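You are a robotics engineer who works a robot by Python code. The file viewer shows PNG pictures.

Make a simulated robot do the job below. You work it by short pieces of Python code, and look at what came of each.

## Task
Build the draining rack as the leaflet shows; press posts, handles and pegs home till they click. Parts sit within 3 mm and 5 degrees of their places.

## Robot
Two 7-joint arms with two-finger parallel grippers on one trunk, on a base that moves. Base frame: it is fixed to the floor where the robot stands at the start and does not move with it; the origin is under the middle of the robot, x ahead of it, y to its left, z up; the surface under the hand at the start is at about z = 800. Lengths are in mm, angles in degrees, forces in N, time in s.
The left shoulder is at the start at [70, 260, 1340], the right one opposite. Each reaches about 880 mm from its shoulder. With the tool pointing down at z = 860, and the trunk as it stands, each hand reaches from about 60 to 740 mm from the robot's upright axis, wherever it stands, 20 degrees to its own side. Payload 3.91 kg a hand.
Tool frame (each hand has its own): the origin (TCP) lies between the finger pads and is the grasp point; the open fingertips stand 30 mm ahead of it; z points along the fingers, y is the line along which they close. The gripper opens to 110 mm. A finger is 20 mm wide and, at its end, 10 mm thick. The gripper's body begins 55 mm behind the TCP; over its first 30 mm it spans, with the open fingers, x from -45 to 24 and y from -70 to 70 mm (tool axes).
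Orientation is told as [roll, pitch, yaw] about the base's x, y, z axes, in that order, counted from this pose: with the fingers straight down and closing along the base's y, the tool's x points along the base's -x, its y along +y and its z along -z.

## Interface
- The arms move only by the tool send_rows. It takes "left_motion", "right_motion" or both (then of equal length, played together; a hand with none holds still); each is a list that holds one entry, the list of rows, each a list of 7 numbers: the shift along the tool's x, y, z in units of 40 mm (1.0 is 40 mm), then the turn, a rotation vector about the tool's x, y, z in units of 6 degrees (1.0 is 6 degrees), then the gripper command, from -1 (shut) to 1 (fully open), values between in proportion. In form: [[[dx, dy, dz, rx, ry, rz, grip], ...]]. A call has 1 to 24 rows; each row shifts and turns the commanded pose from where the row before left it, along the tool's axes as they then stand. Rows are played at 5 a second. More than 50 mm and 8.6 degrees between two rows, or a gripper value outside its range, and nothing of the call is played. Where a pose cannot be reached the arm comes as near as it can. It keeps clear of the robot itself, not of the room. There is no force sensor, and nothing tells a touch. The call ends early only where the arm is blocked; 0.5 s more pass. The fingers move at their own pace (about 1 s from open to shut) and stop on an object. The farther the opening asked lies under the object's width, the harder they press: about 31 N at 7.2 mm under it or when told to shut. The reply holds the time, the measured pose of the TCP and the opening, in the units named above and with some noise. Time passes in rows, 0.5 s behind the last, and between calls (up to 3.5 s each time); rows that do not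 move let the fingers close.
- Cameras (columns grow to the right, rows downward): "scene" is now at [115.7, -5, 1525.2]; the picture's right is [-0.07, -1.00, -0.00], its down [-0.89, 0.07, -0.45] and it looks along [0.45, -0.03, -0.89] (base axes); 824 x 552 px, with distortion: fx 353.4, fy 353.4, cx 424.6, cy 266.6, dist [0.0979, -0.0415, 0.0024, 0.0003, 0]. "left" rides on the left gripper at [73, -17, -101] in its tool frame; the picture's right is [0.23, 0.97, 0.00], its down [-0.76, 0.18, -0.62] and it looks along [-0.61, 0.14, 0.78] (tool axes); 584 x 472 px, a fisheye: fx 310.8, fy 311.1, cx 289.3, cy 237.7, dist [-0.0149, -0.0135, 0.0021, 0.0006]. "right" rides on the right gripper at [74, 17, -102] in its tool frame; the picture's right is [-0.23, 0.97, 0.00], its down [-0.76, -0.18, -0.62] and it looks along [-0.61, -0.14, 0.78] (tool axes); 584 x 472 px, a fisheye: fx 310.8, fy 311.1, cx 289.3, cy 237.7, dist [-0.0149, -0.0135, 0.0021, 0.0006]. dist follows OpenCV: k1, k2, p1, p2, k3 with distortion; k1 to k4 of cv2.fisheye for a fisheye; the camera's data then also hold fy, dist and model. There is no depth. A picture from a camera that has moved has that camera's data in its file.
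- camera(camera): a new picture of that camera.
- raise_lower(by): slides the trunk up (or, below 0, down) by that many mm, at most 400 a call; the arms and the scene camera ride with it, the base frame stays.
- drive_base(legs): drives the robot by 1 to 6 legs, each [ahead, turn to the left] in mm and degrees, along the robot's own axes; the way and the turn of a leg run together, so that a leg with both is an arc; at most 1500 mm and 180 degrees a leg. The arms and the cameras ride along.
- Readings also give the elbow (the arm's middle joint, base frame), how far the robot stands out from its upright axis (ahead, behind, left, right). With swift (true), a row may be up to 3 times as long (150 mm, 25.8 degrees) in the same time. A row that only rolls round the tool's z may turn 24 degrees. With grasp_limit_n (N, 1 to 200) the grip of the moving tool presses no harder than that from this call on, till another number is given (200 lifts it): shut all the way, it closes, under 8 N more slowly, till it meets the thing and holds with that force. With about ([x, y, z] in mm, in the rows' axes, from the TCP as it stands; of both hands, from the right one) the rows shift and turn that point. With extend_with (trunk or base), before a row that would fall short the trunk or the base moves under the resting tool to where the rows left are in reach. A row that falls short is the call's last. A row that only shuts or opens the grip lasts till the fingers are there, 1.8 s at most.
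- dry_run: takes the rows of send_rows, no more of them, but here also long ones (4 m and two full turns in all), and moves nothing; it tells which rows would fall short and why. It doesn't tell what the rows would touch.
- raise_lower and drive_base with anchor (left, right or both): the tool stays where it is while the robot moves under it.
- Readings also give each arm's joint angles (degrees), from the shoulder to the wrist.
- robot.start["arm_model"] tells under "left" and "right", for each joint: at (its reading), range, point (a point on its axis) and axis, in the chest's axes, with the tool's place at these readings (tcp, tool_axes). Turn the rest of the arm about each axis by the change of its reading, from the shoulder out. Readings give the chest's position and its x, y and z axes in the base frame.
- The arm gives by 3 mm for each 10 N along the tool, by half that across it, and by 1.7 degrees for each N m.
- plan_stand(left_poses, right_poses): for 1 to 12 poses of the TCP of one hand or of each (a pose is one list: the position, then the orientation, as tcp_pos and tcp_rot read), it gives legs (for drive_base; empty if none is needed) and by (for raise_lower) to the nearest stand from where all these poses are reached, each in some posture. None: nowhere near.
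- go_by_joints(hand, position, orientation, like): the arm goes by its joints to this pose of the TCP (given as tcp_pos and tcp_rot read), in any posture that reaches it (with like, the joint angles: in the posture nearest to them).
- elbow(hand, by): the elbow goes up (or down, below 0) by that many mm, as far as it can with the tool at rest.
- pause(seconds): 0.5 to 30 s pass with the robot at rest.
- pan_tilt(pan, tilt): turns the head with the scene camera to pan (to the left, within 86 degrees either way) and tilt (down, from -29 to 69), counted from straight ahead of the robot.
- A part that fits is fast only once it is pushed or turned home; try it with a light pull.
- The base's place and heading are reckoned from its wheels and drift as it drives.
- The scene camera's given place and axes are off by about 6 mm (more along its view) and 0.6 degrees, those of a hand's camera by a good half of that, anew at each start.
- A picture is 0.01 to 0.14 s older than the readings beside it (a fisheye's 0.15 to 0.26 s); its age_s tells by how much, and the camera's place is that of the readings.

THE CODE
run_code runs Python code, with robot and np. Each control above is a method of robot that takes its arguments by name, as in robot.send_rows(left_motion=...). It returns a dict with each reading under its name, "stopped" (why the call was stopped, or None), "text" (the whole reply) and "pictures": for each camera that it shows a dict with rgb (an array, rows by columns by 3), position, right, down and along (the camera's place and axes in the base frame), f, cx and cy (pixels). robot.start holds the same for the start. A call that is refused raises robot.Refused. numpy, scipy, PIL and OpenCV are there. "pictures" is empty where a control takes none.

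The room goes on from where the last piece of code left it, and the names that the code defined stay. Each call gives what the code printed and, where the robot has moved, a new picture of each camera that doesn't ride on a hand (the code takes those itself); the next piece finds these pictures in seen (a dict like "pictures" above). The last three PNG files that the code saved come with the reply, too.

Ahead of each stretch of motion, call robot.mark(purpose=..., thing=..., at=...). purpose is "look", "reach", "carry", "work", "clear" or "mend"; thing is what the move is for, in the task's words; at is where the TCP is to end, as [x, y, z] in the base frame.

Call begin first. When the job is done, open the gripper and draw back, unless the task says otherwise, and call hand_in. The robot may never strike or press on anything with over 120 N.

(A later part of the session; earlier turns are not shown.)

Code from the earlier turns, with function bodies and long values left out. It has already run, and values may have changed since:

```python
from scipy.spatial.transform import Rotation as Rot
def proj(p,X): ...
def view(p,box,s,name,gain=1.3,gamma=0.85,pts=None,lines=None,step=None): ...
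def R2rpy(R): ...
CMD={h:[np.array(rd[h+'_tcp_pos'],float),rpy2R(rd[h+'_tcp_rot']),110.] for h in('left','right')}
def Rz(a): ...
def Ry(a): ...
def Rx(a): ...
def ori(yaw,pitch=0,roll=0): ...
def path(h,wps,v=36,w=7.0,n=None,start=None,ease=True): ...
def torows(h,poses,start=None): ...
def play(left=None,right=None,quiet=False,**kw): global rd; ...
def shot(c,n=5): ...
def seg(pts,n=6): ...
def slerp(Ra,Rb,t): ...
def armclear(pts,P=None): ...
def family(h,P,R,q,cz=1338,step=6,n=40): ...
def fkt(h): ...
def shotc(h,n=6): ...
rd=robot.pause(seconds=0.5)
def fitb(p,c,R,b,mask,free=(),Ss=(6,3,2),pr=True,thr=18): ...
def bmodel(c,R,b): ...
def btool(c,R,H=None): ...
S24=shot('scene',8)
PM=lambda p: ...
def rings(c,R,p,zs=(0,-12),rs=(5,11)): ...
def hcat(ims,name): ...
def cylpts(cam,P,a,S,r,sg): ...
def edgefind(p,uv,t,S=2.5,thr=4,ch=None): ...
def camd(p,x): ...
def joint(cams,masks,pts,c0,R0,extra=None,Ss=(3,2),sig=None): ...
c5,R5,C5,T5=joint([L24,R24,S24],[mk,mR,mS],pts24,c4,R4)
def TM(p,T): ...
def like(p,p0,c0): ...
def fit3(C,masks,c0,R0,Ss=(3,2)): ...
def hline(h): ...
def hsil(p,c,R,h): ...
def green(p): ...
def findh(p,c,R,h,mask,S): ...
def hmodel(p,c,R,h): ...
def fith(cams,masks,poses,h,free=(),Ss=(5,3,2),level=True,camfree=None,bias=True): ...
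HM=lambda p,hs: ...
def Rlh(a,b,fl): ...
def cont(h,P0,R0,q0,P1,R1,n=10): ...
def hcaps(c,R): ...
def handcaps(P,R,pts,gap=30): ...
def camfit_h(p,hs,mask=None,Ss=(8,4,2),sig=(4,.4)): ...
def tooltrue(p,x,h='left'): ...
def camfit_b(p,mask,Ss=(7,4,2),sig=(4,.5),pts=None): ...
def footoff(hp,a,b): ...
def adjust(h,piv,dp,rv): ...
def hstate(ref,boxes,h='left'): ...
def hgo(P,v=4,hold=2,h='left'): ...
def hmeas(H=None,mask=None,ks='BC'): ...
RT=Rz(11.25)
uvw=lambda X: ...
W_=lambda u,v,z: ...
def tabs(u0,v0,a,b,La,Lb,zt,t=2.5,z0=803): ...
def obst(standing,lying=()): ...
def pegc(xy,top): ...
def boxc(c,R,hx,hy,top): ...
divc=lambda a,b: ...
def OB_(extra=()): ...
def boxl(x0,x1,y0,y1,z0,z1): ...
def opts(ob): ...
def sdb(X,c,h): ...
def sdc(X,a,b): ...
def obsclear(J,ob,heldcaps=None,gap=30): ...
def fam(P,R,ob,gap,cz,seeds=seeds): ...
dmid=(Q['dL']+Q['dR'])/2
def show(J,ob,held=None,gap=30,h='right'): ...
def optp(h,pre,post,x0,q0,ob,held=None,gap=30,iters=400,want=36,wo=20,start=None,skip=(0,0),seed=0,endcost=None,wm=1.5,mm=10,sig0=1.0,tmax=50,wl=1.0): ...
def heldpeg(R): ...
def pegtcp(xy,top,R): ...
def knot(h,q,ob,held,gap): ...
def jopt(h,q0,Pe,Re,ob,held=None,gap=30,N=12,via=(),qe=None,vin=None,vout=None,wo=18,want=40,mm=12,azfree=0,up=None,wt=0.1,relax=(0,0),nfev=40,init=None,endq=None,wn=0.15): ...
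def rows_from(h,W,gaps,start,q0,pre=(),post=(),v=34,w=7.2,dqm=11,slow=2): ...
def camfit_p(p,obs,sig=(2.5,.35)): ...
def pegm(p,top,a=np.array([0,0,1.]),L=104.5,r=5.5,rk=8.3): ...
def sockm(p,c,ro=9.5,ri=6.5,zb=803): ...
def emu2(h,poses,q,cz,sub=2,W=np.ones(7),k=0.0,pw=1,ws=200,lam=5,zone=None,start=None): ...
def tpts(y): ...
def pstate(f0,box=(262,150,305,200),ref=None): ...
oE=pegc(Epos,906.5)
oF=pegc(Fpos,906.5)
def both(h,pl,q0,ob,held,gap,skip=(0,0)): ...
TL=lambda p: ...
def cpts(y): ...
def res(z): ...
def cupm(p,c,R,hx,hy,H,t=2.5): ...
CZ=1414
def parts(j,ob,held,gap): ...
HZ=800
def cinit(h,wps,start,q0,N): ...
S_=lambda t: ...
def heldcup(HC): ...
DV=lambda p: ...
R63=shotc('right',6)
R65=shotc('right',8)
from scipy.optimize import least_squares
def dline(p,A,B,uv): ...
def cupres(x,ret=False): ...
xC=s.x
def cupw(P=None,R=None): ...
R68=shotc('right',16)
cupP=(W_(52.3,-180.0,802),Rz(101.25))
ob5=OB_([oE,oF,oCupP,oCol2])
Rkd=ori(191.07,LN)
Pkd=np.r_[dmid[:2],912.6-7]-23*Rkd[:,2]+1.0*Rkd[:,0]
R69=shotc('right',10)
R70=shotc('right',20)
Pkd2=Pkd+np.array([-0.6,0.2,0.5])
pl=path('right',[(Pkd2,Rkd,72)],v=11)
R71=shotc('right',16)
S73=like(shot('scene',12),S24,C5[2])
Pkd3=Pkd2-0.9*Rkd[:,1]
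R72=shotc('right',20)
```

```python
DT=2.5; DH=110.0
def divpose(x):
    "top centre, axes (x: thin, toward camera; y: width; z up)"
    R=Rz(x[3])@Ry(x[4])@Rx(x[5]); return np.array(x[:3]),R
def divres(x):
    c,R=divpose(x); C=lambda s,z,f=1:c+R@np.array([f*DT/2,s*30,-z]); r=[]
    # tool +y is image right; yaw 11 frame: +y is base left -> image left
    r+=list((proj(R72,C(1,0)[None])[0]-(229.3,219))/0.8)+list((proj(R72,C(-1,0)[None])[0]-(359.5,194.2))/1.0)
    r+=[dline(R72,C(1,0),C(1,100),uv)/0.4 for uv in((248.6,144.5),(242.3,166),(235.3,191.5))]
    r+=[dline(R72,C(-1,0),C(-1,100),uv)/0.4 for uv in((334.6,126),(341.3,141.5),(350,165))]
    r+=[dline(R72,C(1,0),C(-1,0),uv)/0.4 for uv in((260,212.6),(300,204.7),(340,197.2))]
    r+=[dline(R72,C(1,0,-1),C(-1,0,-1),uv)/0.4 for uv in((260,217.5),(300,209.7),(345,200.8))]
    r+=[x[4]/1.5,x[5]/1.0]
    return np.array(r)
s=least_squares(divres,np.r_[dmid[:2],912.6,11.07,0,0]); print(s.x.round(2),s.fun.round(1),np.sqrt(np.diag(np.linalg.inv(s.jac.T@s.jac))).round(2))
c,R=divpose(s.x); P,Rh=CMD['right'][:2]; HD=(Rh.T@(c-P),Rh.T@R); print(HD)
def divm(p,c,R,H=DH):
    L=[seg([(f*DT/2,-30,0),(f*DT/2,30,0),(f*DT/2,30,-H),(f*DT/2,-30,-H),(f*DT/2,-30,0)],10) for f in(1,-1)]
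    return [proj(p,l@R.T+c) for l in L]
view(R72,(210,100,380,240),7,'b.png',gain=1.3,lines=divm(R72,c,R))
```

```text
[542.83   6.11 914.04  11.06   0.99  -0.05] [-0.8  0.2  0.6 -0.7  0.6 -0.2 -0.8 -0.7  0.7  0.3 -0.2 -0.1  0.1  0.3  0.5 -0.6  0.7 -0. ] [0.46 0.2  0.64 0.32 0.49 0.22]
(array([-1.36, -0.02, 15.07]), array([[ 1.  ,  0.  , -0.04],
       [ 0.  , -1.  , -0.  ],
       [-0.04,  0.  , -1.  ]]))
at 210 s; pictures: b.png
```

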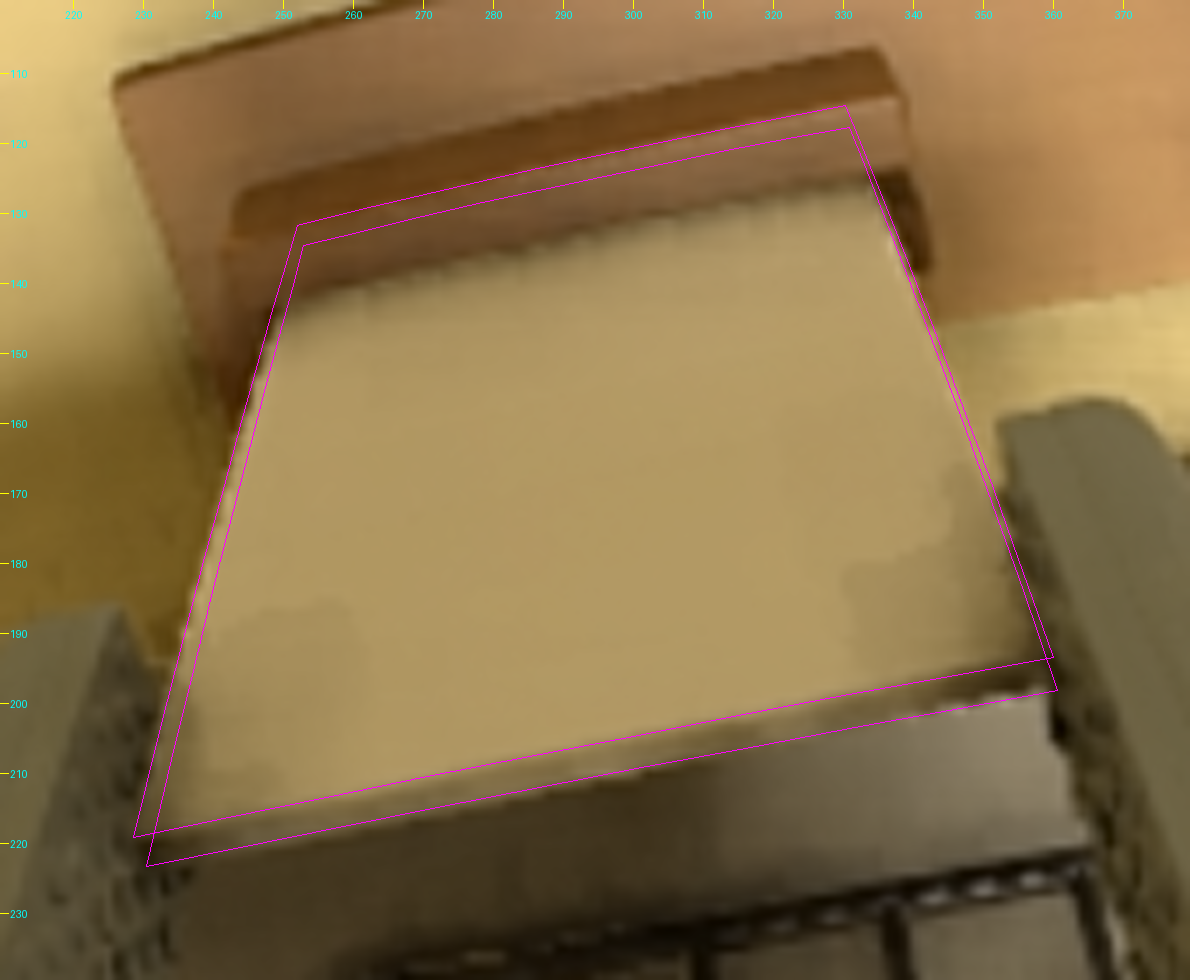

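```python
HDm=HD
heldD=[(HD[0]+HD[1]@np.array(a,float),HD[0]+HD[1]@np.array(b,float),2.5) for a,b in [((0,y,-2),(0,y,-112)) for y in(-28,0,28)]+[((0,-28,-112),(0,28,-112))]]
Rpd=ori(101.25,-2.4)
print((Rpd@HD[1]).round(3))
slot=np.r_[cupP[0][:2],896.4]
botT=HD[0]+HD[1]@np.array([0,0,-110.])
hpd=slot+[0,0,14]-Rpd@botT; print(hpd, HZ)
q0=np.array(rd['right_joint angles']); st=[CMD['right'][0].copy(),CMD['right'][1],0]
lift=[st[0]+[0,0,34],st[1],0]
J=emu2('right',path('right',[tuple(lift)],start=st,v=12,ease=False),q0,CZ); q1=J[-1][3]; show(J,ob5,heldD,60)
wps=[(np.array([560,-25,1000.]),ori(185,-2),0),(np.array([580,-100,1035.]),ori(165,0),0),(np.array([565,-175,1050.]),ori(135,0),0),(np.array([525,-215,1050.]),ori(112,-2),0),(hpd+[0,0,8],Rpd,0)]
Qi=cinit('right',wps,lift,q1,12)
show(emu2('right',path('right',wps,start=lift,n=12,ease=False),q1,CZ,sub=3),ob5,heldD,60)
QE,WE,daz=jopt('right',q1,hpd+[0,0,8],Rpd,ob5,heldD,60,init=Qi,wo=25,want=45,mm=12,nfev=60)
plE=rows_from('right',WE,[0,0],st,q0,pre=[lift],post=[[hpd,Rpd,0]])
print(len(plE)); both('right',plE,q0,ob5,heldD,60,skip=(2,0)); show(emu2('right',plE,q0,CZ,k=1.5,pw=3),ob5,heldD,60)
print([np.round(R2rpy(a[1]),0).tolist() for a in plE])
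```

```text
[[ 0.2   0.98  0.  ]
 [-0.98  0.2  -0.01]
 [-0.01 -0.    1.  ]]
[ 485.52 -223.51 1035.39] 800
[545.   7. 940.] [  70.  -12. -101.   39.  -73.   -5.  -49.] 0.0 m 11 [ 411. -154. 1287.] w 291 hz 11 174
[545.   7. 952.] [  71.  -11. -100.   42.  -74.   -5.  -48.] 0.0 m 10 [ 415. -159. 1293.] w 289 hz 22 174
[545.   7. 963.] [ 72. -10. -99.  44. -76.  -6. -46.] 0.0 m 8 [ 419. -164. 1299.] w 286 hz 34 174
[557. -17. 993.] [ 75.  -5. -95.  52. -79.  -7. -40.] 0.0 m 5 [ 431. -197. 1314.] w 270 hz 64 172
[ 568.  -46. 1013.] [ 76.   0. -93.  57. -81.  -9. -33.] 0.0 m 3 [ 437. -229. 1323.] w 242 body 65 171
[ 577.  -77. 1027.] [ 77.   5. -90.  61. -83. -10. -26.] 0.0 m 1 [ 440. -260. 1329.] w 212 body 59 170
[ 580. -104. 1036.] [ 77.   9. -89.  65. -84. -11. -18.] 0.3 m 0 [ 439. -287. 1332.] w 185 fing 55 169
[ 578. -126. 1042.] [ 78.  12. -89.  69. -84. -10. -10.] 0.5 m 0 [ 438. -310. 1337.] w 163 fing 49 170
[ 574. -146. 1047.] [ 79.  15. -90.  73. -84.  -9.  -1.] 0.3 m 0 [ 436. -331. 1342.] w 143 fing 46 171
[ 569. -164. 1049.] [ 79.  18. -90.  76. -84.  -9.   7.] 0.2 m 0 [ 432. -350. 1345.] w 125 held 44 171
[ 563. -180. 1050.] [ 79.  21. -90.  79. -84.  -9.  15.] 0.2 m 0 [ 427. -368. 1345.] w 109 held 35 171
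[ 552. -196. 1050.] [ 79.  24. -90.  83. -84.  -9.  24.] 0.1 m 0 [ 420. -388. 1344.] w 90 held 26 172
[ 536. -209. 1050.] [ 78.  28. -89.  88. -84.  -9.  33.] 0.1 m 0 [ 412. -409. 1342.] w 72 held 24 172
[ 516. -218. 1049.] [ 77.  31. -89.  94. -84. -10.  44.] 0.1 m 0 [ 402. -427. 1339.] w 56 held 23 173
[ 486. -224. 1043.] [ 75.  34. -88. 102. -84. -12.  56.] 0.0 m 0 [ 391. -445. 1331.] w 41 held 18 173
cost 67.8 daz 0.0 L 314.0 wall 41 obs 19 marg 9 qend [  83.   33. -101.  104.  -75.   -8.   58.]
27
   {} wall [291, 285, 284, 283, 279, 273, 260, 222, 177, 136, 101, 77, 63, 54, 49, 47, 45, 45, 45, 45, 45, 45, 44, 42, 40, 40, 42] marg 8 obs 11.0 e 0.0 [  82.   33. -101.  103.  -75.   -9.   57.]
   {'k': 1.5, 'pw': 3} wall [291, 285, 284, 283, 279, 273, 259, 220, 174, 133, 98, 75, 61, 52, 47, 45, 43, 43, 44, 44, 44, 44, 44, 41, 40, 40, 42] marg 8 obs 11.0 e 0.0 [  81.   33. -100.  103.  -75.   -9.   57.]
   {'k': 3, 'pw': 3} wall [291, 285, 284, 283, 279, 273, 258, 219, 172, 131, 96, 73, 60, 51, 46, 44, 42, 43, 43, 43, 44, 44, 43, 41, 40, 40, 42] marg 8 obs 11.0 e 0.0 [  82.   33. -101.  103.  -75.   -9.   57.]
[545.   7. 942.] [  71.  -11. -101.   40.  -73.   -5.  -49.] 0.0 m 11 [ 412. -155. 1288.] w 291 hz 13 174
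[545.   6. 963.] [ 72. -10. -99.  46. -76.  -7. -45.] 0.0 m 8 [ 419. -166. 1299.] w 285 hz 33 173
[552.   6. 962.] [  73.   -9. -101.   51.  -74.  -14.  -43.] 0.0 m 10 [ 420. -170. 1299.] w 284 hz 31 168
[560.   6. 962.] [  73.   -9. -103.   55.  -72.  -20.  -41.] 0.0 m 12 [ 421. -170. 1300.] w 283 hz 31 163
[564.   3. 963.] [  73.   -8. -105.   61.  -71.  -27.  -39.] 0.0 m 13 [ 423. -179. 1300.] w 279 hz 36 157
[567.  -1. 967.] [  74.   -6. -107.   68.  -69.  -34.  -37.] 0.0 m 15 [ 425. -191. 1300.] w 273 held 30 150
[568. -11. 975.] [  74.   -3. -109.   76.  -66.  -42.  -35.] 0.0 m 18 [ 430. -214. 1303.] w 259 held 25 143
[566. -27. 989.] [  76.    3. -110.   86.  -62.  -48.  -36.] 0.0 m 22 [ 435. -252. 1310.] w 220 servo 27 136
[ 559.  -50. 1011.] [  77.   10. -110.   96.  -57.  -51.  -36.] 0.0 m 27 [ 436. -299. 1322.] w 174 body 38 133
[ 550.  -73. 1032.] [  79.   17. -108.  104.  -55.  -52.  -36.] 0.0 m 29 [ 431. -342. 1332.] w 133 body 27 133
[ 540.  -97. 1052.] [  80.   23. -106.  110.  -56.  -49.  -32.] 0.0 m 28 [ 423. -380. 1342.] w 98 servo 25 134
[ 531. -118. 1065.] [  81.   27. -104.  114.  -58.  -46.  -25.] 0.0 m 26 [ 415. -405. 1351.] w 75 fing 29 137
[ 526. -134. 1073.] [  82.   30. -102.  116.  -60.  -43.  -18.] 0.0 m 24 [ 409. -420. 1357.] w 61 fing 26 140
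[ 522. -147. 1078.] [  82.   31. -101.  117.  -63.  -40.  -11.] 0.0 m 21 [ 405. -430. 1362.] w 52 fing 27 143
[ 519. -158. 1080.] [  83.   32. -101.  117.  -65.  -37.   -4.] 0.0 m 19 [ 403. -436. 1366.] w 47 held 26 146
[ 517. -166. 1080.] [  83.   33. -100.  117.  -67.  -34.    3.] 0.0 m 17 [ 402. -438. 1369.] w 45 held 25 149
[ 514. -174. 1080.] [  84.   33. -100.  116.  -68.  -32.   10.] 0.0 m 16 [ 401. -440. 1372.] w 43 held 25 153
[ 512. -180. 1079.] [  84.   33. -100.  115.  -70.  -29.   16.] 0.0 m 14 [ 402. -440. 1374.] w 43 held 26 156
[ 510. -186. 1076.] [ 84.  33. -99. 114. -71. -26.  22.] 0.0 m 13 [ 402. -440. 1374.] w 44 fing 25 159
[ 507. -192. 1072.] [ 84.  33. -99. 113. -73. -24.  28.] 0.0 m 11 [ 402. -440. 1374.] w 44 fing 25 163
[ 504. -197. 1068.] [ 84.  33. -99. 111. -74. -21.  34.] 0.0 m 10 [ 402. -439. 1373.] w 44 fing 25 165
[ 500. -202. 1063.] [ 83.  33. -99. 110. -74. -19.  39.] 0.0 m 10 [ 402. -439. 1371.] w 44 fing 27 168
[ 496. -208. 1058.] [ 83.  33. -99. 108. -75. -16.  45.] 0.0 m 9 [ 401. -440. 1369.] w 44 fing 31 170
[ 491. -215. 1055.] [ 83.  33. -99. 107. -76. -13.  50.] 0.0 m 8 [ 400. -442. 1368.] w 41 held 31 172
[ 487. -221. 1051.] [ 83.  34. -99. 106. -76. -11.  54.] 0.0 m 8 [ 398. -445. 1366.] w 40 held 26 174
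[ 486. -223. 1046.] [ 82.  34. -99. 104. -76.  -9.  57.] 0.0 m 8 [ 398. -444. 1363.] w 40 held 21 174
[ 486. -224. 1035.] [  81.   33. -100.  103.  -75.   -9.   57.] 0.0 m 9 [ 398. -442. 1358.] w 42 held 11 174
[[0.0, -3.0, -169.0], [1.0, -2.0, -169.0], [5.0, 4.0, -166.0], [8.0, 9.0, -163.0], [12.0, 15.0, -160.0], [15.0, 20.0, -156.0], [17.0, 26.0, -152.0], [17.0, 32.0, -150.0], [13.0, 36.0, -151.0], [7.0, 38.0, -155.0], [1.0, 37.0, -162.0], [-5.0, 35.0, -170.0], [-9.0, 32.0, -177.0], [-13.0, 28.0, 176.0], [-14.0, 25.0, 169.0], [-15.0, 22.0, 162.0], [-16.0, 18.0, 156.0], [-16.0, 15.0, 150.0], [-15.0, 12.0, 144.0], [-14.0, 9.0, 138.0], [-12.0, 6.0, 132.0], [-10.0, 4.0, 126.0], [-8.0, 1.0, 120.0], [-5.0, -0.0, 113.0], [-2.0, -1.0, 107.0], [-1.0, -2.0, 103.0], [0.0, -2.0, 101.0]]
at 210 s; pictures: none, as the robot has not moved
```

```python
def cand(rl,zs=(1000,1032,1046,1048)):
    return [(np.array([556,-22,zs[0]]),ori(185,-1,rl*0.4),0),(np.array([572,-100,zs[1]]),ori(165,0,rl),0),(np.array([558,-178,zs[2]]),ori(135,0,rl),0),(np.array([520,-216,zs[3]]),ori(112,-1,rl*0.5),0),(hpd+[0,0,7],Rpd,0)]
for rl in(-6,-10):
    wps=cand(rl); pl=path('right',[tuple(lift)]+wps+[(hpd,Rpd,0)],start=st,v=32,w=7)
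    print(rl,len(pl)); both('right',pl,q0,ob5,heldD,60,skip=(2,1))
show(emu2('right',pl,q0,CZ,k=1.5,pw=3),ob5,heldD,60)
Qi=cinit('right',cand(-10),lift,q1,12)
for wt in(0.4,):
    QE,WE,daz=jopt('right',q1,hpd+[0,0,8],Rpd,ob5,heldD,60,init=Qi,wo=20,want=45,mm=11,nfev=40,up=HD[1][:,2],wt=wt)
    print([ (w[0].round(0).tolist(),np.round(R2rpy(w[1]),0).tolist()) for w in WE])
```

```text
-6 17
   {} wall [291, 284, 266, 232, 199, 168, 146, 128, 111, 97, 85, 74, 64, 55, 45, 41, 41] marg 0 obs 18.0 e 0.4 [ 75.  34. -89. 102. -83. -13.  55.]
   {'k': 1.5, 'pw': 3} wall [291, 284, 266, 232, 199, 168, 145, 127, 110, 96, 84, 74, 64, 55, 45, 41, 41] marg 0 obs 18.0 e 0.2 [ 75.  34. -89. 102. -83. -12.  56.]
   {'k': 3, 'pw': 3} wall [291, 284, 266, 232, 199, 168, 145, 126, 110, 95, 83, 73, 63, 54, 45, 40, 41] marg 1 obs 18.0 e 0.0 [ 76.  34. -92. 102. -81. -12.  56.]
-10 18
   {} wall [291, 285, 266, 229, 195, 163, 136, 119, 103, 89, 78, 70, 62, 55, 49, 42, 40, 41] marg 0 obs 18.0 e 0.4 [ 74.  34. -89. 102. -83. -13.  55.]
   {'k': 1.5, 'pw': 3} wall [291, 285, 266, 229, 195, 162, 136, 118, 102, 88, 76, 68, 61, 54, 49, 42, 40, 41] marg 0 obs 18.0 e 0.3 [ 75.  34. -89. 102. -83. -12.  55.]
   {'k': 3, 'pw': 3} wall [291, 285, 266, 229, 194, 162, 135, 117, 101, 87, 75, 67, 60, 53, 48, 42, 40, 41] marg 1 obs 18.0 e 0.0 [ 76.  34. -91. 102. -81. -12.  56.]
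[545.   7. 941.] [  70.  -12. -101.   39.  -73.   -5.  -49.] 0.0 m 11 [ 411. -154. 1287.] w 291 hz 11 174
[545.   6. 965.] [ 73. -10. -99.  45. -76.  -6. -46.] 0.0 m 8 [ 420. -167. 1299.] w 285 hz 35 173
[551.  -9. 989.] [ 74.  -4. -94.  55. -77.  -8. -40.] 0.0 m 7 [ 430. -206. 1308.] w 266 hz 59 172
[ 559.  -31. 1006.] [ 75.   2. -91.  62. -77.  -9. -34.] 0.0 m 7 [ 435. -243. 1313.] w 229 body 64 171
[ 565.  -56. 1018.] [ 75.   7. -89.  67. -78. -10. -29.] 0.0 m 6 [ 436. -278. 1315.] w 195 body 50 170
[ 570.  -82. 1027.] [ 75.  13. -87.  72. -77. -11. -23.] 0.0 m 7 [ 433. -312. 1316.] w 162 body 42 169
[ 572. -104. 1033.] [ 74.  17. -85.  76. -77. -12. -18.] 0.0 m 7 [ 427. -340. 1315.] w 136 body 41 169
[ 571. -124. 1037.] [ 74.  20. -84.  79. -77. -13. -11.] 0.0 m 7 [ 423. -359. 1316.] w 118 fing 41 168
[ 568. -142. 1041.] [ 74.  23. -83.  83. -78. -14.  -4.] 0.0 m 6 [ 418. -377. 1316.] w 102 fing 40 167
[ 564. -158. 1044.] [ 73.  25. -83.  86. -79. -16.   3.] 0.0 m 5 [ 412. -392. 1317.] w 88 fing 41 166
[ 560. -173. 1046.] [ 73.  27. -82.  88. -79. -17.  10.] 0.0 m 5 [ 407. -406. 1317.] w 76 fing 43 166
[ 554. -186. 1047.] [ 73.  29. -82.  90. -80. -17.  17.] 0.0 m 4 [ 403. -415. 1318.] w 68 held 37 166
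[ 545. -198. 1047.] [ 73.  30. -83.  92. -82. -17.  25.] 0.0 m 2 [ 400. -422. 1320.] w 61 held 26 167
[ 533. -209. 1048.] [ 73.  31. -83.  95. -84. -17.  33.] 0.0 m 0 [ 396. -430. 1321.] w 54 held 20 168
[ 520. -216. 1048.] [ 74.  32. -85.  98. -84. -16.  42.] 0.3 m 0 [ 394. -436. 1326.] w 49 held 21 170
[ 496. -222. 1046.] [ 75.  34. -87. 102. -84. -14.  51.] 0.2 m 0 [ 392. -443. 1331.] w 42 held 21 172
[ 486. -223. 1043.] [ 75.  34. -88. 103. -84. -12.  56.] 0.0 m 0 [ 390. -445. 1331.] w 40 held 18 173
[ 486. -224. 1035.] [ 75.  34. -89. 102. -83. -12.  55.] 0.0 m 1 [ 390. -444. 1328.] w 41 held 11 173
cost 183.6 daz 0.0 L 371.0 wall 42 obs 18 marg -3 qend [ 73.  34. -84. 102. -87. -13.  56.]
[([566.0, -44.0, 952.0], [2.0, 1.0, -161.0]), ([576.0, -98.0, 956.0], [2.0, 2.0, -156.0]), ([574.0, -149.0, 970.0], [2.0, 2.0, -156.0]), ([567.0, -190.0, 987.0], [1.0, 1.0, -161.0]), ([556.0, -216.0, 997.0], [-0.0, 2.0, -170.0]), ([546.0, -229.0, 1003.0], [-2.0, 2.0, -179.0]), ([543.0, -232.0, 1008.0], [-3.0, 2.0, 170.0]), ([547.0, -230.0, 1015.0], [-5.0, 2.0, 159.0]), ([550.0, -221.0, 1024.0], [-8.0, 1.0, 148.0]), ([549.0, -211.0, 1037.0], [-10.0, -1.0, 135.0]), ([534.0, -206.0, 1047.0], [-9.0, -4.0, 120.0]), ([486.0, -223.0, 1043.0], [-0.0, -2.0, 101.0])]
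at 210 s; pictures: none, as the robot has not moved
```

```python
wps=cand(-10); pl=path('right',[tuple(lift)]+wps+[(hpd,Rpd,0)],start=st,v=32,w=7)
r=robot.dry_run(right_motion=[torows('right',pl)]); print(r['text']); print([k for k in r])
```

```text
every row is in reach
['stopped', 'text', 'every row is in reach', 'pictures']
at 210 s; pictures: scene
```

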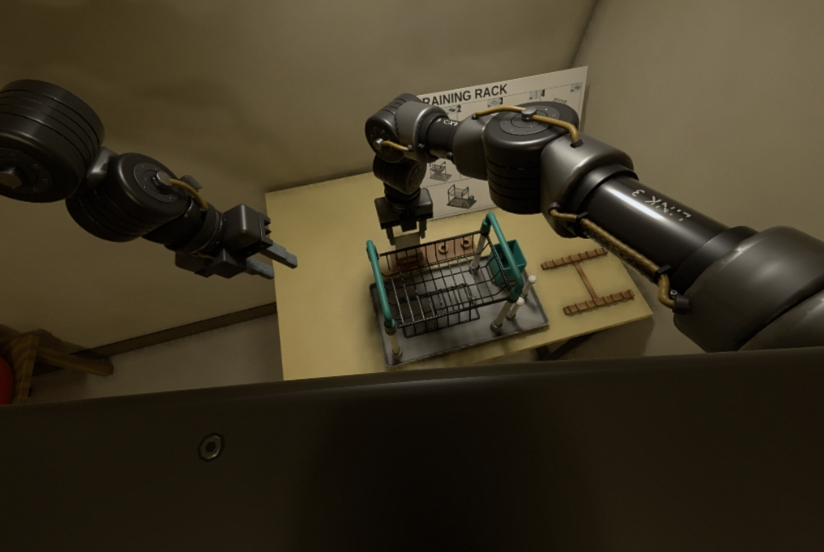

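```python
F_=family('right',hpd,Rpd,np.array([75,34,-89,102,-83,-12,55.]),CZ,step=6,n=12)
ws=[(round(q[2]),round(q[4]),round(armclear(p))) for q,p in F_]; print(ws)
for z in(12,):
    J=emu2('right',pl,q0,CZ,k=6,zone=z); print([round(armclear(j[2])) for j in J],J[-1][3].round(0))
assert min(w[2] for w in ws if w[0]>-135)>=35
Pend=slot+[0,0,-92]-Rpd@botT
robot.mark(purpose='carry',thing='divider',at=[float(x) for x in Pend])
play(right=pl+[pl[-1]]); print(fkt('right')-CMD['right'][0])
R73=shotc('right',20); S74=like(shot('scene',12),S24,C5[2])
def divw(): P,R=CMD['right'][:2]; return P+R@HD[0],R@HD[1]
view(R73,(0,0,584,472),2,'b.png',gain=1.4,lines=divm(R73,*divw())+cupm(R73,*cupP,28.7,33.9,94.4))
view(R73,(215,60,375,240),6,'c.png',gain=1.6)
view(S74,(460,170,600,310),7,'a.png',gain=1.6,lines=divm(S74,*divw()))
```

```text
[(-138, -43, 88), (-134, -47, 79), (-130, -51, 72), (-126, -54, 65), (-122, -57, 59), (-118, -61, 54), (-114, -64, 50), (-110, -67, 47), (-106, -71, 44), (-102, -74, 42), (-98, -77, 41), (-93, -80, 41), (-89, -83, 41)]
[291, 285, 266, 229, 194, 161, 135, 117, 101, 86, 74, 66, 59, 52, 47, 41, 40, 41] [ 81.  33. -99. 103. -76.  -9.  57.]
right [ 486.75 -223.36 1034.2 ] [  0.34  -2.32 101.21] gap 59.8 err [ 1.23  0.14 -1.19] [-0.15  0.31 -0.03] q [84.1, 32.6, -104.7, 103.3, -71.9, -7.5, 58.6] elb [402.5, -441.4, 1368.8]
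 t 213.7 chest [0.4, 0.5, 1413.4] stopped None
[-0.94  0.58  0.13]
at 214 s; pictures: scene, b.png, c.png, a.png
```

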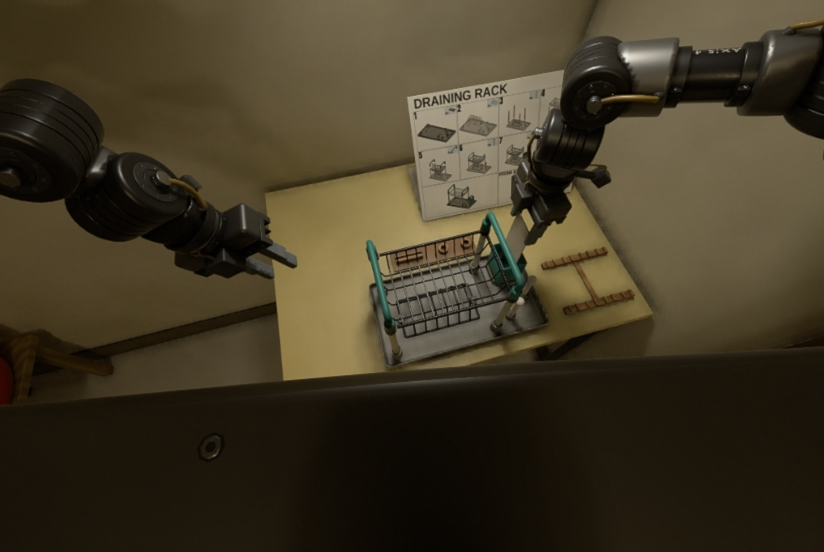

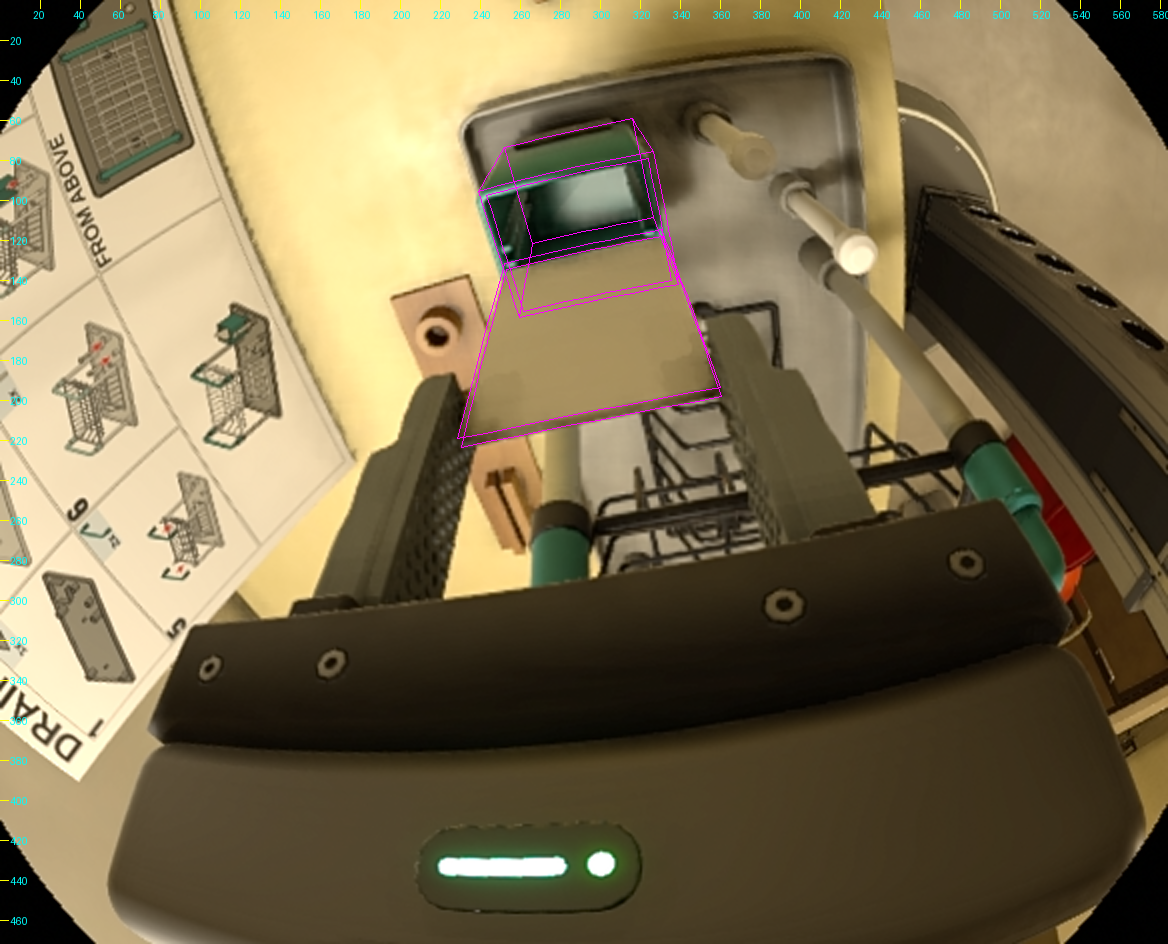

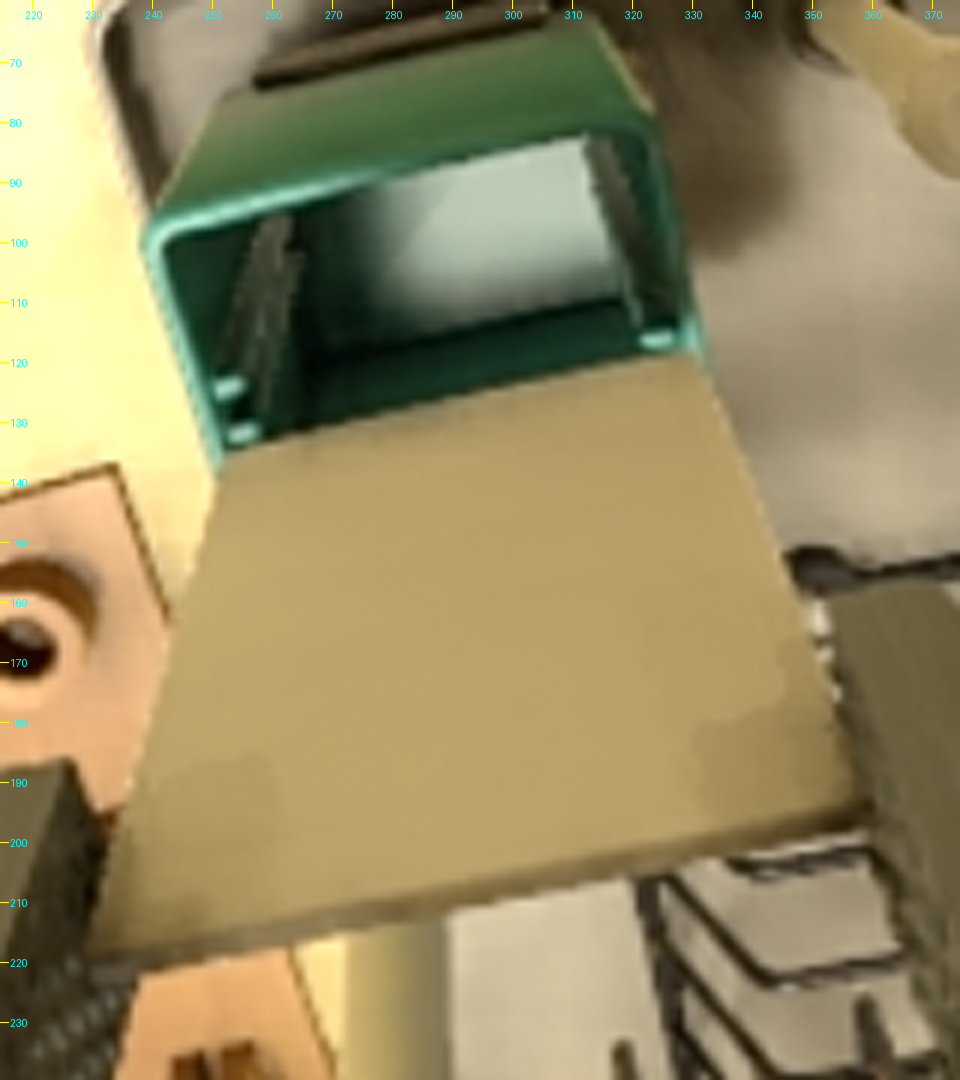

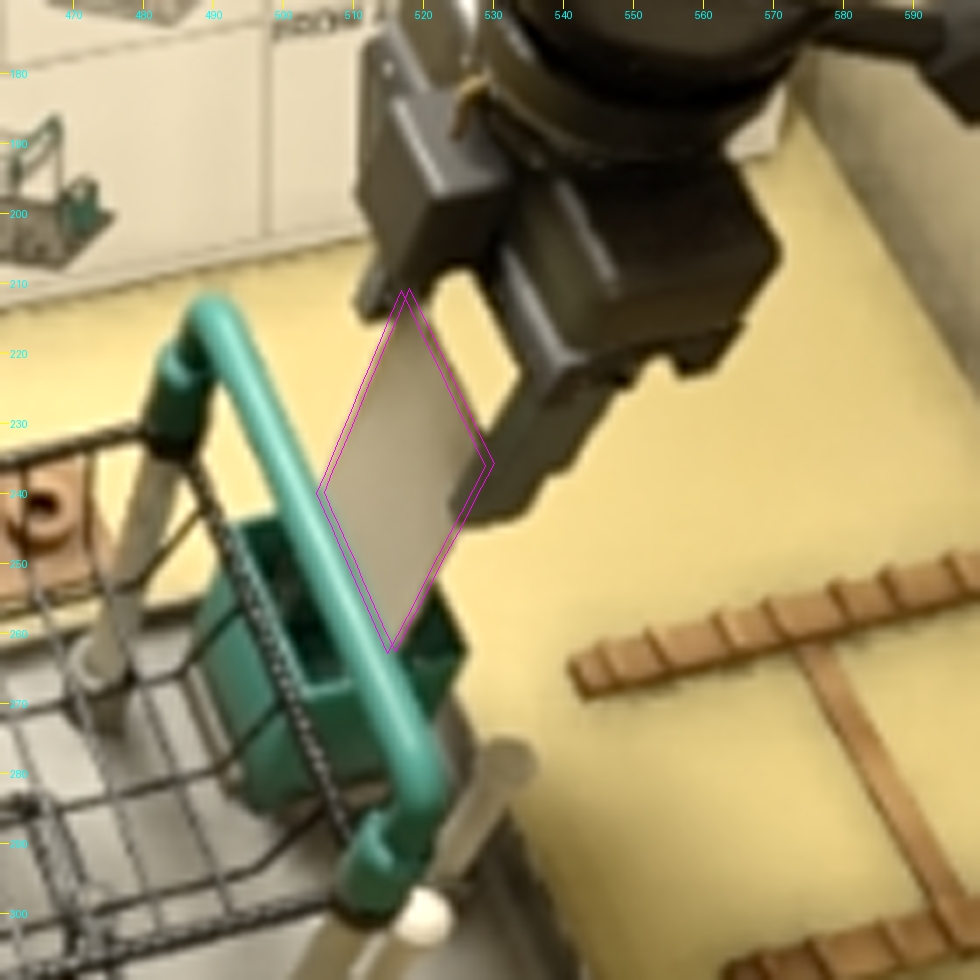

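```python
R73=shotc('right',40)
a=view(R73,(236,92,276,152),16,None,gain=2.0,gamma=0.7,step=5); b=view(R73,(304,74,344,134),16,None,gain=2.0,gamma=0.7,step=5)
hcat([a,b],'a.png')
from scipy.ndimage import map_coordinates, gaussian_filter1d
def edgepts(p,A,B,n=12,w=4,ch=None):
    "sub-pixel edge points near image segment A-B"
    A=np.array(A,float);B=np.array(B,float); t=(B-A)/np.linalg.norm(B-A); nn=np.array([-t[1],t[0]]); out=[]; s=np.arange(-w,w+.01,.25)
    for k in np.linspace(0,1,n):
        c=A+(B-A)*k; pr=0
        G=[]
        for cch in range(3):
            pr=np.mean([map_coordinates(p['rgb'][...,cch].astype(float),[(c[1]+t[1]*d+nn[1]*s),(c[0]+t[0]*d+nn[0]*s)],order=3) for d in(-1.5,-.5,.5,1.5)],0); G.append(np.gradient(gaussian_filter1d(pr,2)))
        g=np.linalg.norm(G,axis=0); i=np.argmax(g[2:-2])+2; d=0.5*(g[i-1]-g[i+1])/(g[i-1]-2*g[i]+g[i+1]); out.append(np.r_[c+nn*(s[i]+d*.25),g[i]])
    return np.array(out)
eb=edgepts(R73,(259,133.7),(320,120),10,2.5); el=edgepts(R73,(250.3,141),(236,190),10,2.5); er=edgepts(R73,(333.5,124),(351,167),10,2.5); et=edgepts(R73,(245,220),(352,199.5),10,2.0)
print(eb.round(1),el.round(1),er.round(1),et.round(1),sep='\n')
```

```text
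[[258.9 133.5  15.2]
 [265.7 131.6  13. ]
 [272.4 130.   12.7]
 [279.2 128.4  11.1]
 [285.9 126.8  10.8]
 [292.7 125.4  13. ]
 [299.5 123.9  12.8]
 [306.3 122.5  11.8]
 [313.1 121.   12.4]
 [319.9 119.5  11.7]]
[[250.1 140.9  11.8]
 [248.7 146.5  11. ]
 [247.3 151.9   8.1]
 [245.6 157.4   3.6]
 [242.9 162.5   5. ]
 [242.6 168.3   5.2]
 [241.2 173.8   5. ]
 [239.6 179.2   5.7]
 [238.3 184.8   5.2]
 [236.7 190.2   6.3]]
[[333.5 124.    3.6]
 [335.6 128.7   5.2]
 [337.5 133.5   3.6]
 [339.6 138.2   2.7]
 [341.5 143.    2.4]
 [343.4 147.8   2.5]
 [345.1 152.7  12.8]
 [347.1 157.5  12.3]
 [349.7 162.    3.5]
 [352.7 166.3   4. ]]
[[245.1 220.7  14. ]
 [257.  218.4   8.6]
 [268.9 216.1  15.5]
 [280.7 213.4   6.1]
 [292.5 210.8  13.8]
 [304.5 208.9  12.2]
 [316.3 206.4  13.2]
 [328.2 203.7   3.7]
 [340.3 202.8  13.5]
 [351.9 198.9  12.9]]
at 214 s; pictures: a.png
```

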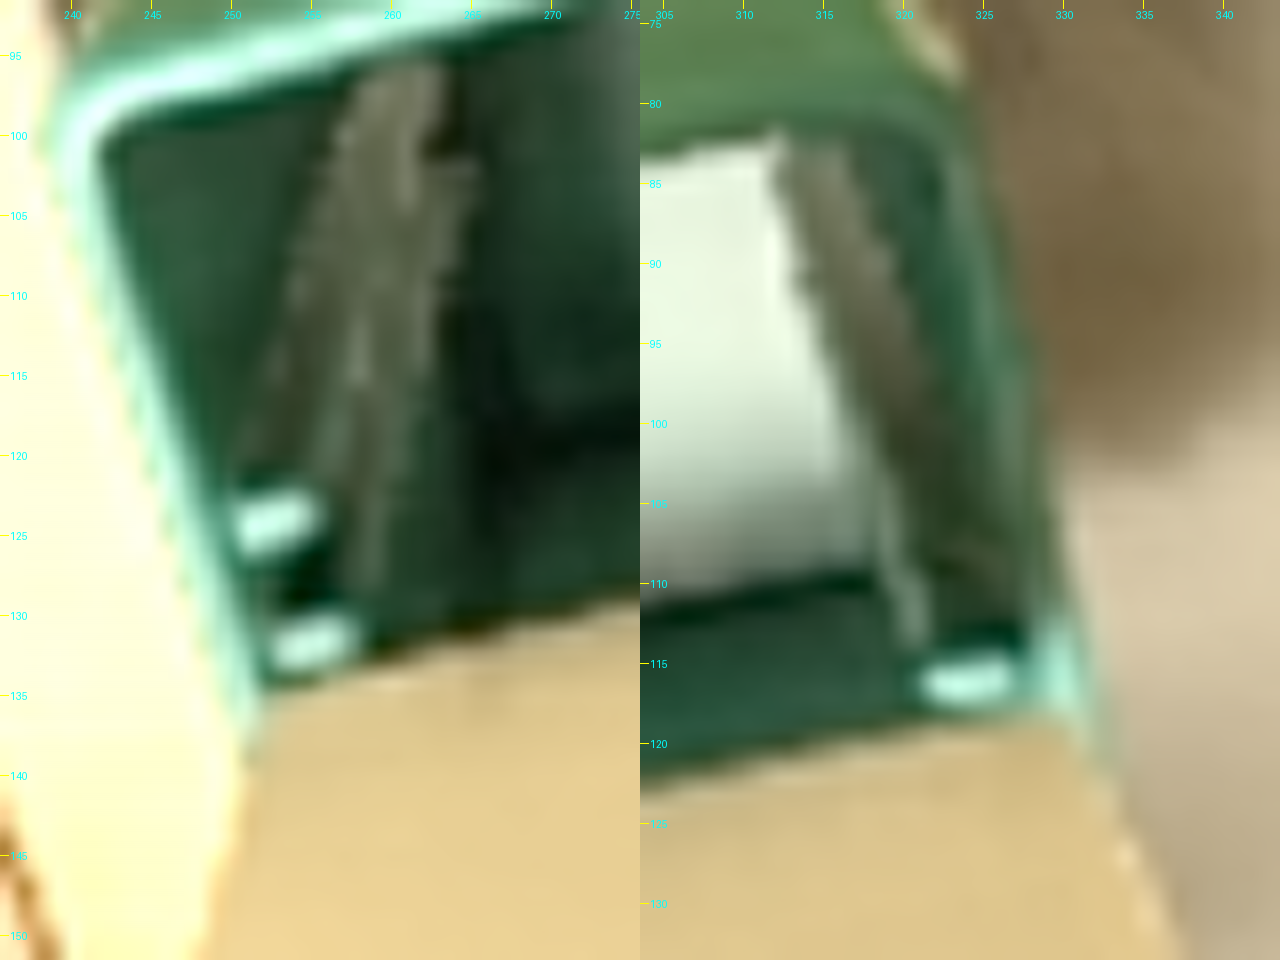

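```python
def ribres(x):
    a,b,d,x0=x; R=Rz(xC[2]); c=np.r_[xC[:2],798.6]; r=[]
    for p,o,uvs in((R65,np.zeros(3),[(224,244),(230.5,250.5),(363,218.5),(363.5,227)]),(R63,xC[6:9],[(230.5,157.5),(235.5,165.5),(339.3,133.5),(340.5,142.7)])):
        X=np.array([[x0-a,-b,xC[5]-d],[x0+a,-b,xC[5]-d],[x0-a,b,xC[5]-d],[x0+a,b,xC[5]-d]])@R.T+c+o
        r+=list((proj(p,X)-np.array(uvs)).ravel())
    return np.array(r+[x0/0.3])
s=least_squares(ribres,[3.4,29,2,0]); print(s.x.round(2),s.fun.round(1)); ra,rb,rd_,_=s.x
def cupfit(p,ribs,lines=(),z0=803.0,sz=0.8):
    def res(x):
        R=Rz(x[3]); c=np.array(x[:3]); r=[]
        X=np.array([[-ra,-rb,94.4-rd_],[ra,-rb,94.4-rd_],[-ra,rb,94.4-rd_],[ra,rb,94.4-rd_]])@R.T+c
        for u,(uv,sg) in zip(proj(p,X),ribs):
            if uv is not None: r+=list((u-uv)/sg)
        return np.array(r+[(x[2]-z0)/sz])
    s=least_squares(res,np.r_[cupP[0][:2],802,101.25]); print('cup',s.x.round(2),s.fun.round(1)); return s.x
xk=cupfit(R73,[((252.7,124.2),.3),((255.0,131.8),.3),((322.7,108.6),.7),((324.0,116.2),.3)])
def divres2(x,p=R73):
    P,Rh=CMD['right'][:2]; R=Rh@HDm[1]@Rz(x[3])@Ry(x[4])@Rx(x[5]); c=P+Rh@np.array(x[:3]); H=x[6]
    C=lambda s,z,f=1:c+R@np.array([f*DT/2,s*30,-z]); r=[]
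    r+=[dline(p,C(1,H),C(-1,H),uv[:2])/0.3 for uv in eb]
    r+=[dline(p,C(1,0),C(1,120),uv[:2])/0.4 for uv in el[[0,1,2,3,5,6,7,8,9]]]
    r+=[dline(p,C(-1,0),C(-1,120),uv[:2])/0.4 for uv in er[:8]]
    r+=[dline(p,C(1,0,-1),C(-1,0,-1),uv[:2])/0.4 for uv in et[[0,1,2,3,4,5,6,7,9]]]
    r+=list((proj(p,C(1,0)[None])[0]-(229.3,219))/1.5)+[(H-111)/2.0]
    if x is xfin: print('bottom centre',C(0,H,0),'yaw',np.degrees(np.arctan2(R[1,1],R[0,1])),'up',R[:,2].round(4))
    return np.array(r)
xfin=None
s=least_squares(divres2,np.r_[HDm[0],0,0,0,110]); print(s.x.round(2),s.fun.round(1),np.sqrt(np.diag(np.linalg.inv(s.jac.T@s.jac))).round(2)); xfin=s.x; divres2(xfin)
HD=(xfin[:3].copy(),HDm[1]@Rz(xfin[3])@Ry(xfin[4])@Rx(xfin[5])); DH=xfin[6]
c,R=divw(); b=c-DH*R[:,2]; print('offset u,v',RT.T@(b-np.r_[xk[:2],xk[2]+94.4-rd_]),'tilt u,v',np.degrees(RT.T@R[:,2])[:2])
```

```text
[ 3.59 28.38  1.31 -0.21] [ 1.7  0.4  1.7  0.4  1.4 -0.3  0.9 -0.5  0.7 -0.3  0.5 -0.1  0.8 -0.6  0.9 -0.3 -0.7]
cup [ 487.13 -219.42  802.41  101.68] [-0.8 -0.4  0.   0.6 -0.3 -0.8  0.9  0.3 -0.7]
[ -1.06   0.39  14.6    0.39   1.13   0.4  108.75] [ 0.3 -0.2 -0.1 -0.1 -0.3  0.2  0.2  0.4  0.1  0.1 -0.8 -0.2  0.  -0.2  0.   0.2 -0.   0.2  0.   0.2  0.6  0.1  0.4  0.2  0.2 -0.6 -0.6 -0.5  0.2
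  0.6 -0.1 -0.4  0.8  0.5 -0.3 -0.9 -0.1  0.4 -1.1] [0.35 0.23 0.54 0.22 0.32 0.2  1.38]
bottom centre [ 484.9  -218.99  912.14] yaw 11.62409849151675 up [-0.   -0.03  1.  ]
offset u,v [-2.11  0.87 16.64] tilt u,v [-0.35 -1.52]
at 214 s; pictures: none, as the robot has not moved
```

```python
c,R=divw(); Rt=slerp(R,Rz(xk[3]-180),0.85)
print(np.degrees(Rot.from_matrix(Rt@R.T).as_rotvec()))
Rh=Rt@HD[1].T; botT=HD[0]-DH*HD[1][:,2]
sl=np.r_[xk[:2],xk[2]+94.4-rd_]
Pa=sl+[0,0,3.5]-Rh@botT; print(Pa,CMD['right'][0],R2rpy(Rh))
Pe=Pa+[0,0,-93]
J=emu2('right',path('right',[(Pa,Rh,0),(Pe,Rh,0)],v=15,ease=False),np.array(rd['right_joint angles']),CZ,k=1.5,pw=3); show(J,OB_([oE,oF]),None,60)
pl=path('right',[(Pa,Rh,0)],v=5,ease=False)
play(right=pl+[pl[-1]]*2); print(fkt('right')-CMD['right'][0])
R74=shotc('right',40)
a=view(R74,(234,96,274,156),16,None,gain=2.0,gamma=0.7,step=5); b=view(R74,(306,78,346,138),16,None,gain=2.0,gamma=0.7,step=5)
hcat([a,b],'a.png')
```

```text
[-1.33  0.04  0.05]
[ 487.84 -221.09 1022.32] [ 485.52 -223.51 1035.39] [  0.3   -1.1  101.29]
[ 488. -221. 1023.] [  83.   31. -106.  101.  -71.   -9.   58.] 0.0 m 13 [ 406. -430. 1364.] w 52 servo 36 175
[ 488. -221. 1009.] [  82.   31. -106.  100.  -70.  -10.   57.] 0.0 m 14 [ 405. -428. 1356.] w 54 servo 25 174
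[ 488. -221.  996.] [  80.   30. -107.   98.  -69.  -10.   56.] 0.0 m 15 [ 405. -426. 1348.] w 57 servo 17 174
[ 488. -221.  983.] [  79.   30. -107.   97.  -67.  -11.   54.] 0.0 m 17 [ 404. -423. 1339.] w 59 servo 13 173
[ 488. -221.  969.] [  77.   30. -108.   95.  -66.  -12.   53.] 0.0 m 18 [ 403. -421. 1330.] w 62 servo 13 173
[ 488. -221.  956.] [  76.   29. -108.   93.  -65.  -13.   52.] 0.0 m 19 [ 402. -418. 1322.] w 64 servo 13 173
[ 488. -221.  943.] [  75.   29. -108.   91.  -64.  -13.   50.] 0.0 m 20 [ 401. -415. 1313.] w 67 servo 13 172
[ 488. -221.  929.] [  73.   28. -109.   89.  -62.  -13.   49.] 0.0 m 22 [ 400. -412. 1304.] w 71 servo 11 172
right [ 488.03 -220.21 1020.25] [  0.16  -0.96 101.34] gap 59.8 err [ 0.19  0.88 -2.07] [-0.12 -0.16  0.05] q [82.9, 31.2, -105.5, 101.6, -71.6, -9.2, 58.4] elb [404.4, -431.4, 1361.5]
 t 214.7 chest [0.4, 0.4, 1413.4] stopped None
[-1.19 -0.06  0.  ]
at 215 s; pictures: scene, a.png
```

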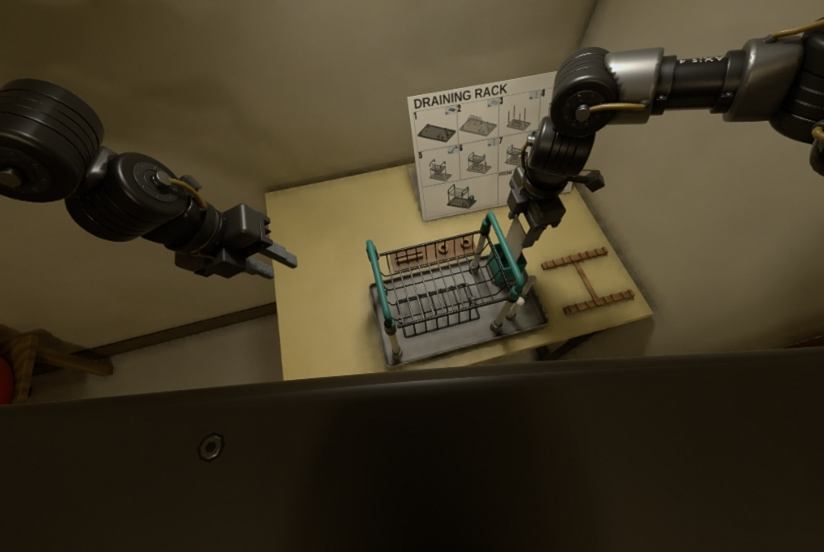

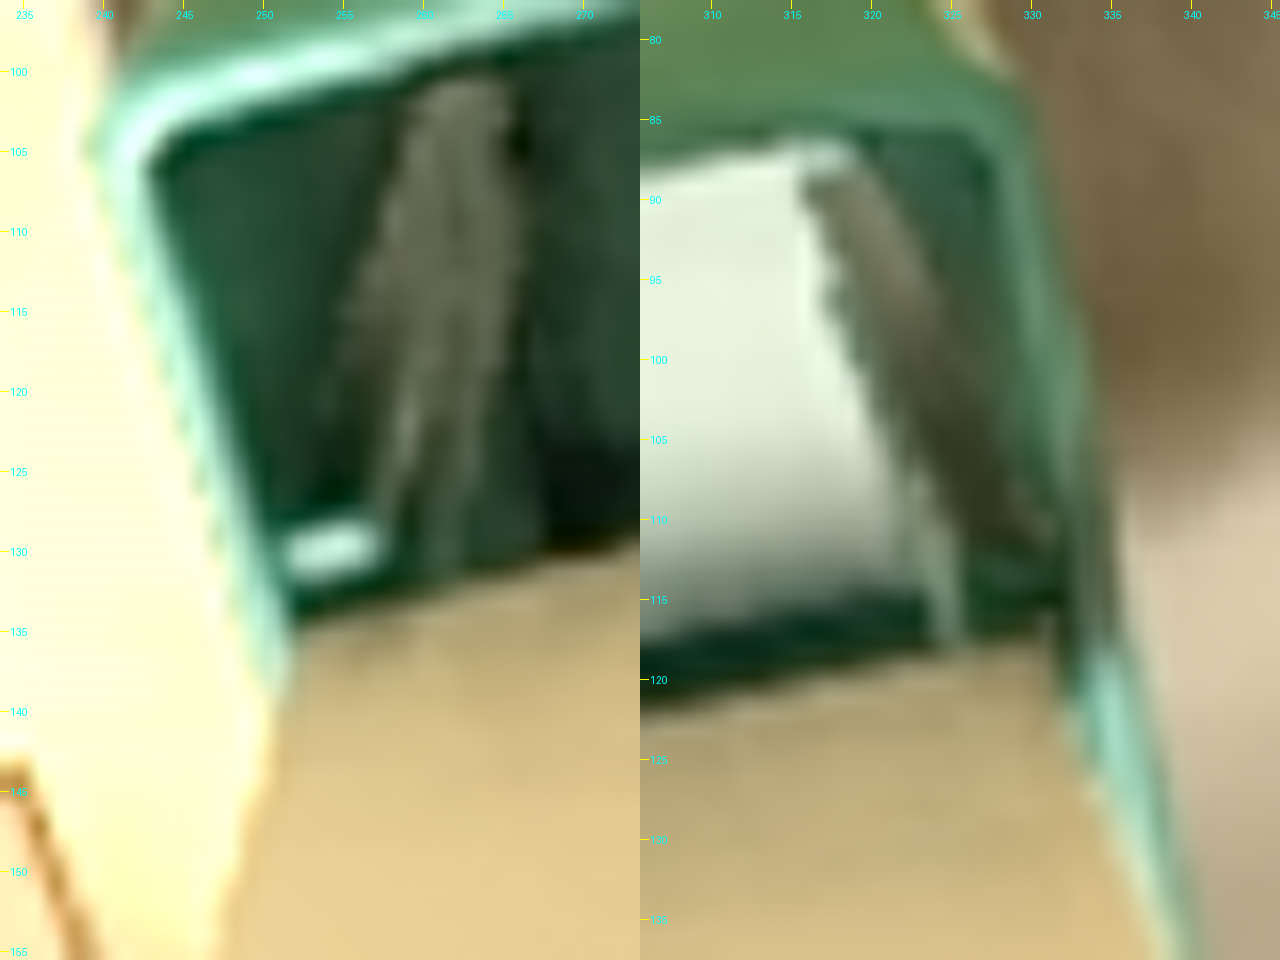

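```python
eb2=edgepts(R74,(259,133.7),(320,120),10,2.5); print((eb2[:,1]-eb[:,1]).round(1))
xk2=cupfit(R74,[((254.2,129.9),.3),(None,0),((328.5,112.8),.8),(None,0)],z0=xk[2],sz=0.5)
c,R=divw(); b=c-DH*R[:,2]; print('offset u,v',RT.T@(b-np.r_[xk2[:2],xk2[2]+94.4-rd_]))
Rk=Rz(xk2[3]); X=np.array([[-ra,-rb,94.4-rd_],[ra,-rb,94.4-rd_],[-ra,rb,94.4-rd_],[ra,rb,94.4-rd_]])@Rk.T+xk2[:3]
view(R74,(225,65,355,160),9,'a.png',gain=1.8,gamma=0.75,lines=divm(R74,c,R,DH)+cupm(R74,xk2[:3],Rk,28.7,33.9,94.4,t=2.2),pts=proj(R74,X))
```

```text
[-0.   0.1 -0.  -0.  -0.  -0.  -0.  -0.1 -0.  -0. ]
cup [ 486.66 -219.89  802.5   101.91] [ 0.3 -0.1 -0.8  0.2  0.2]
offset u,v [0.56 0.36 3.41]
at 215 s; pictures: a.png
```

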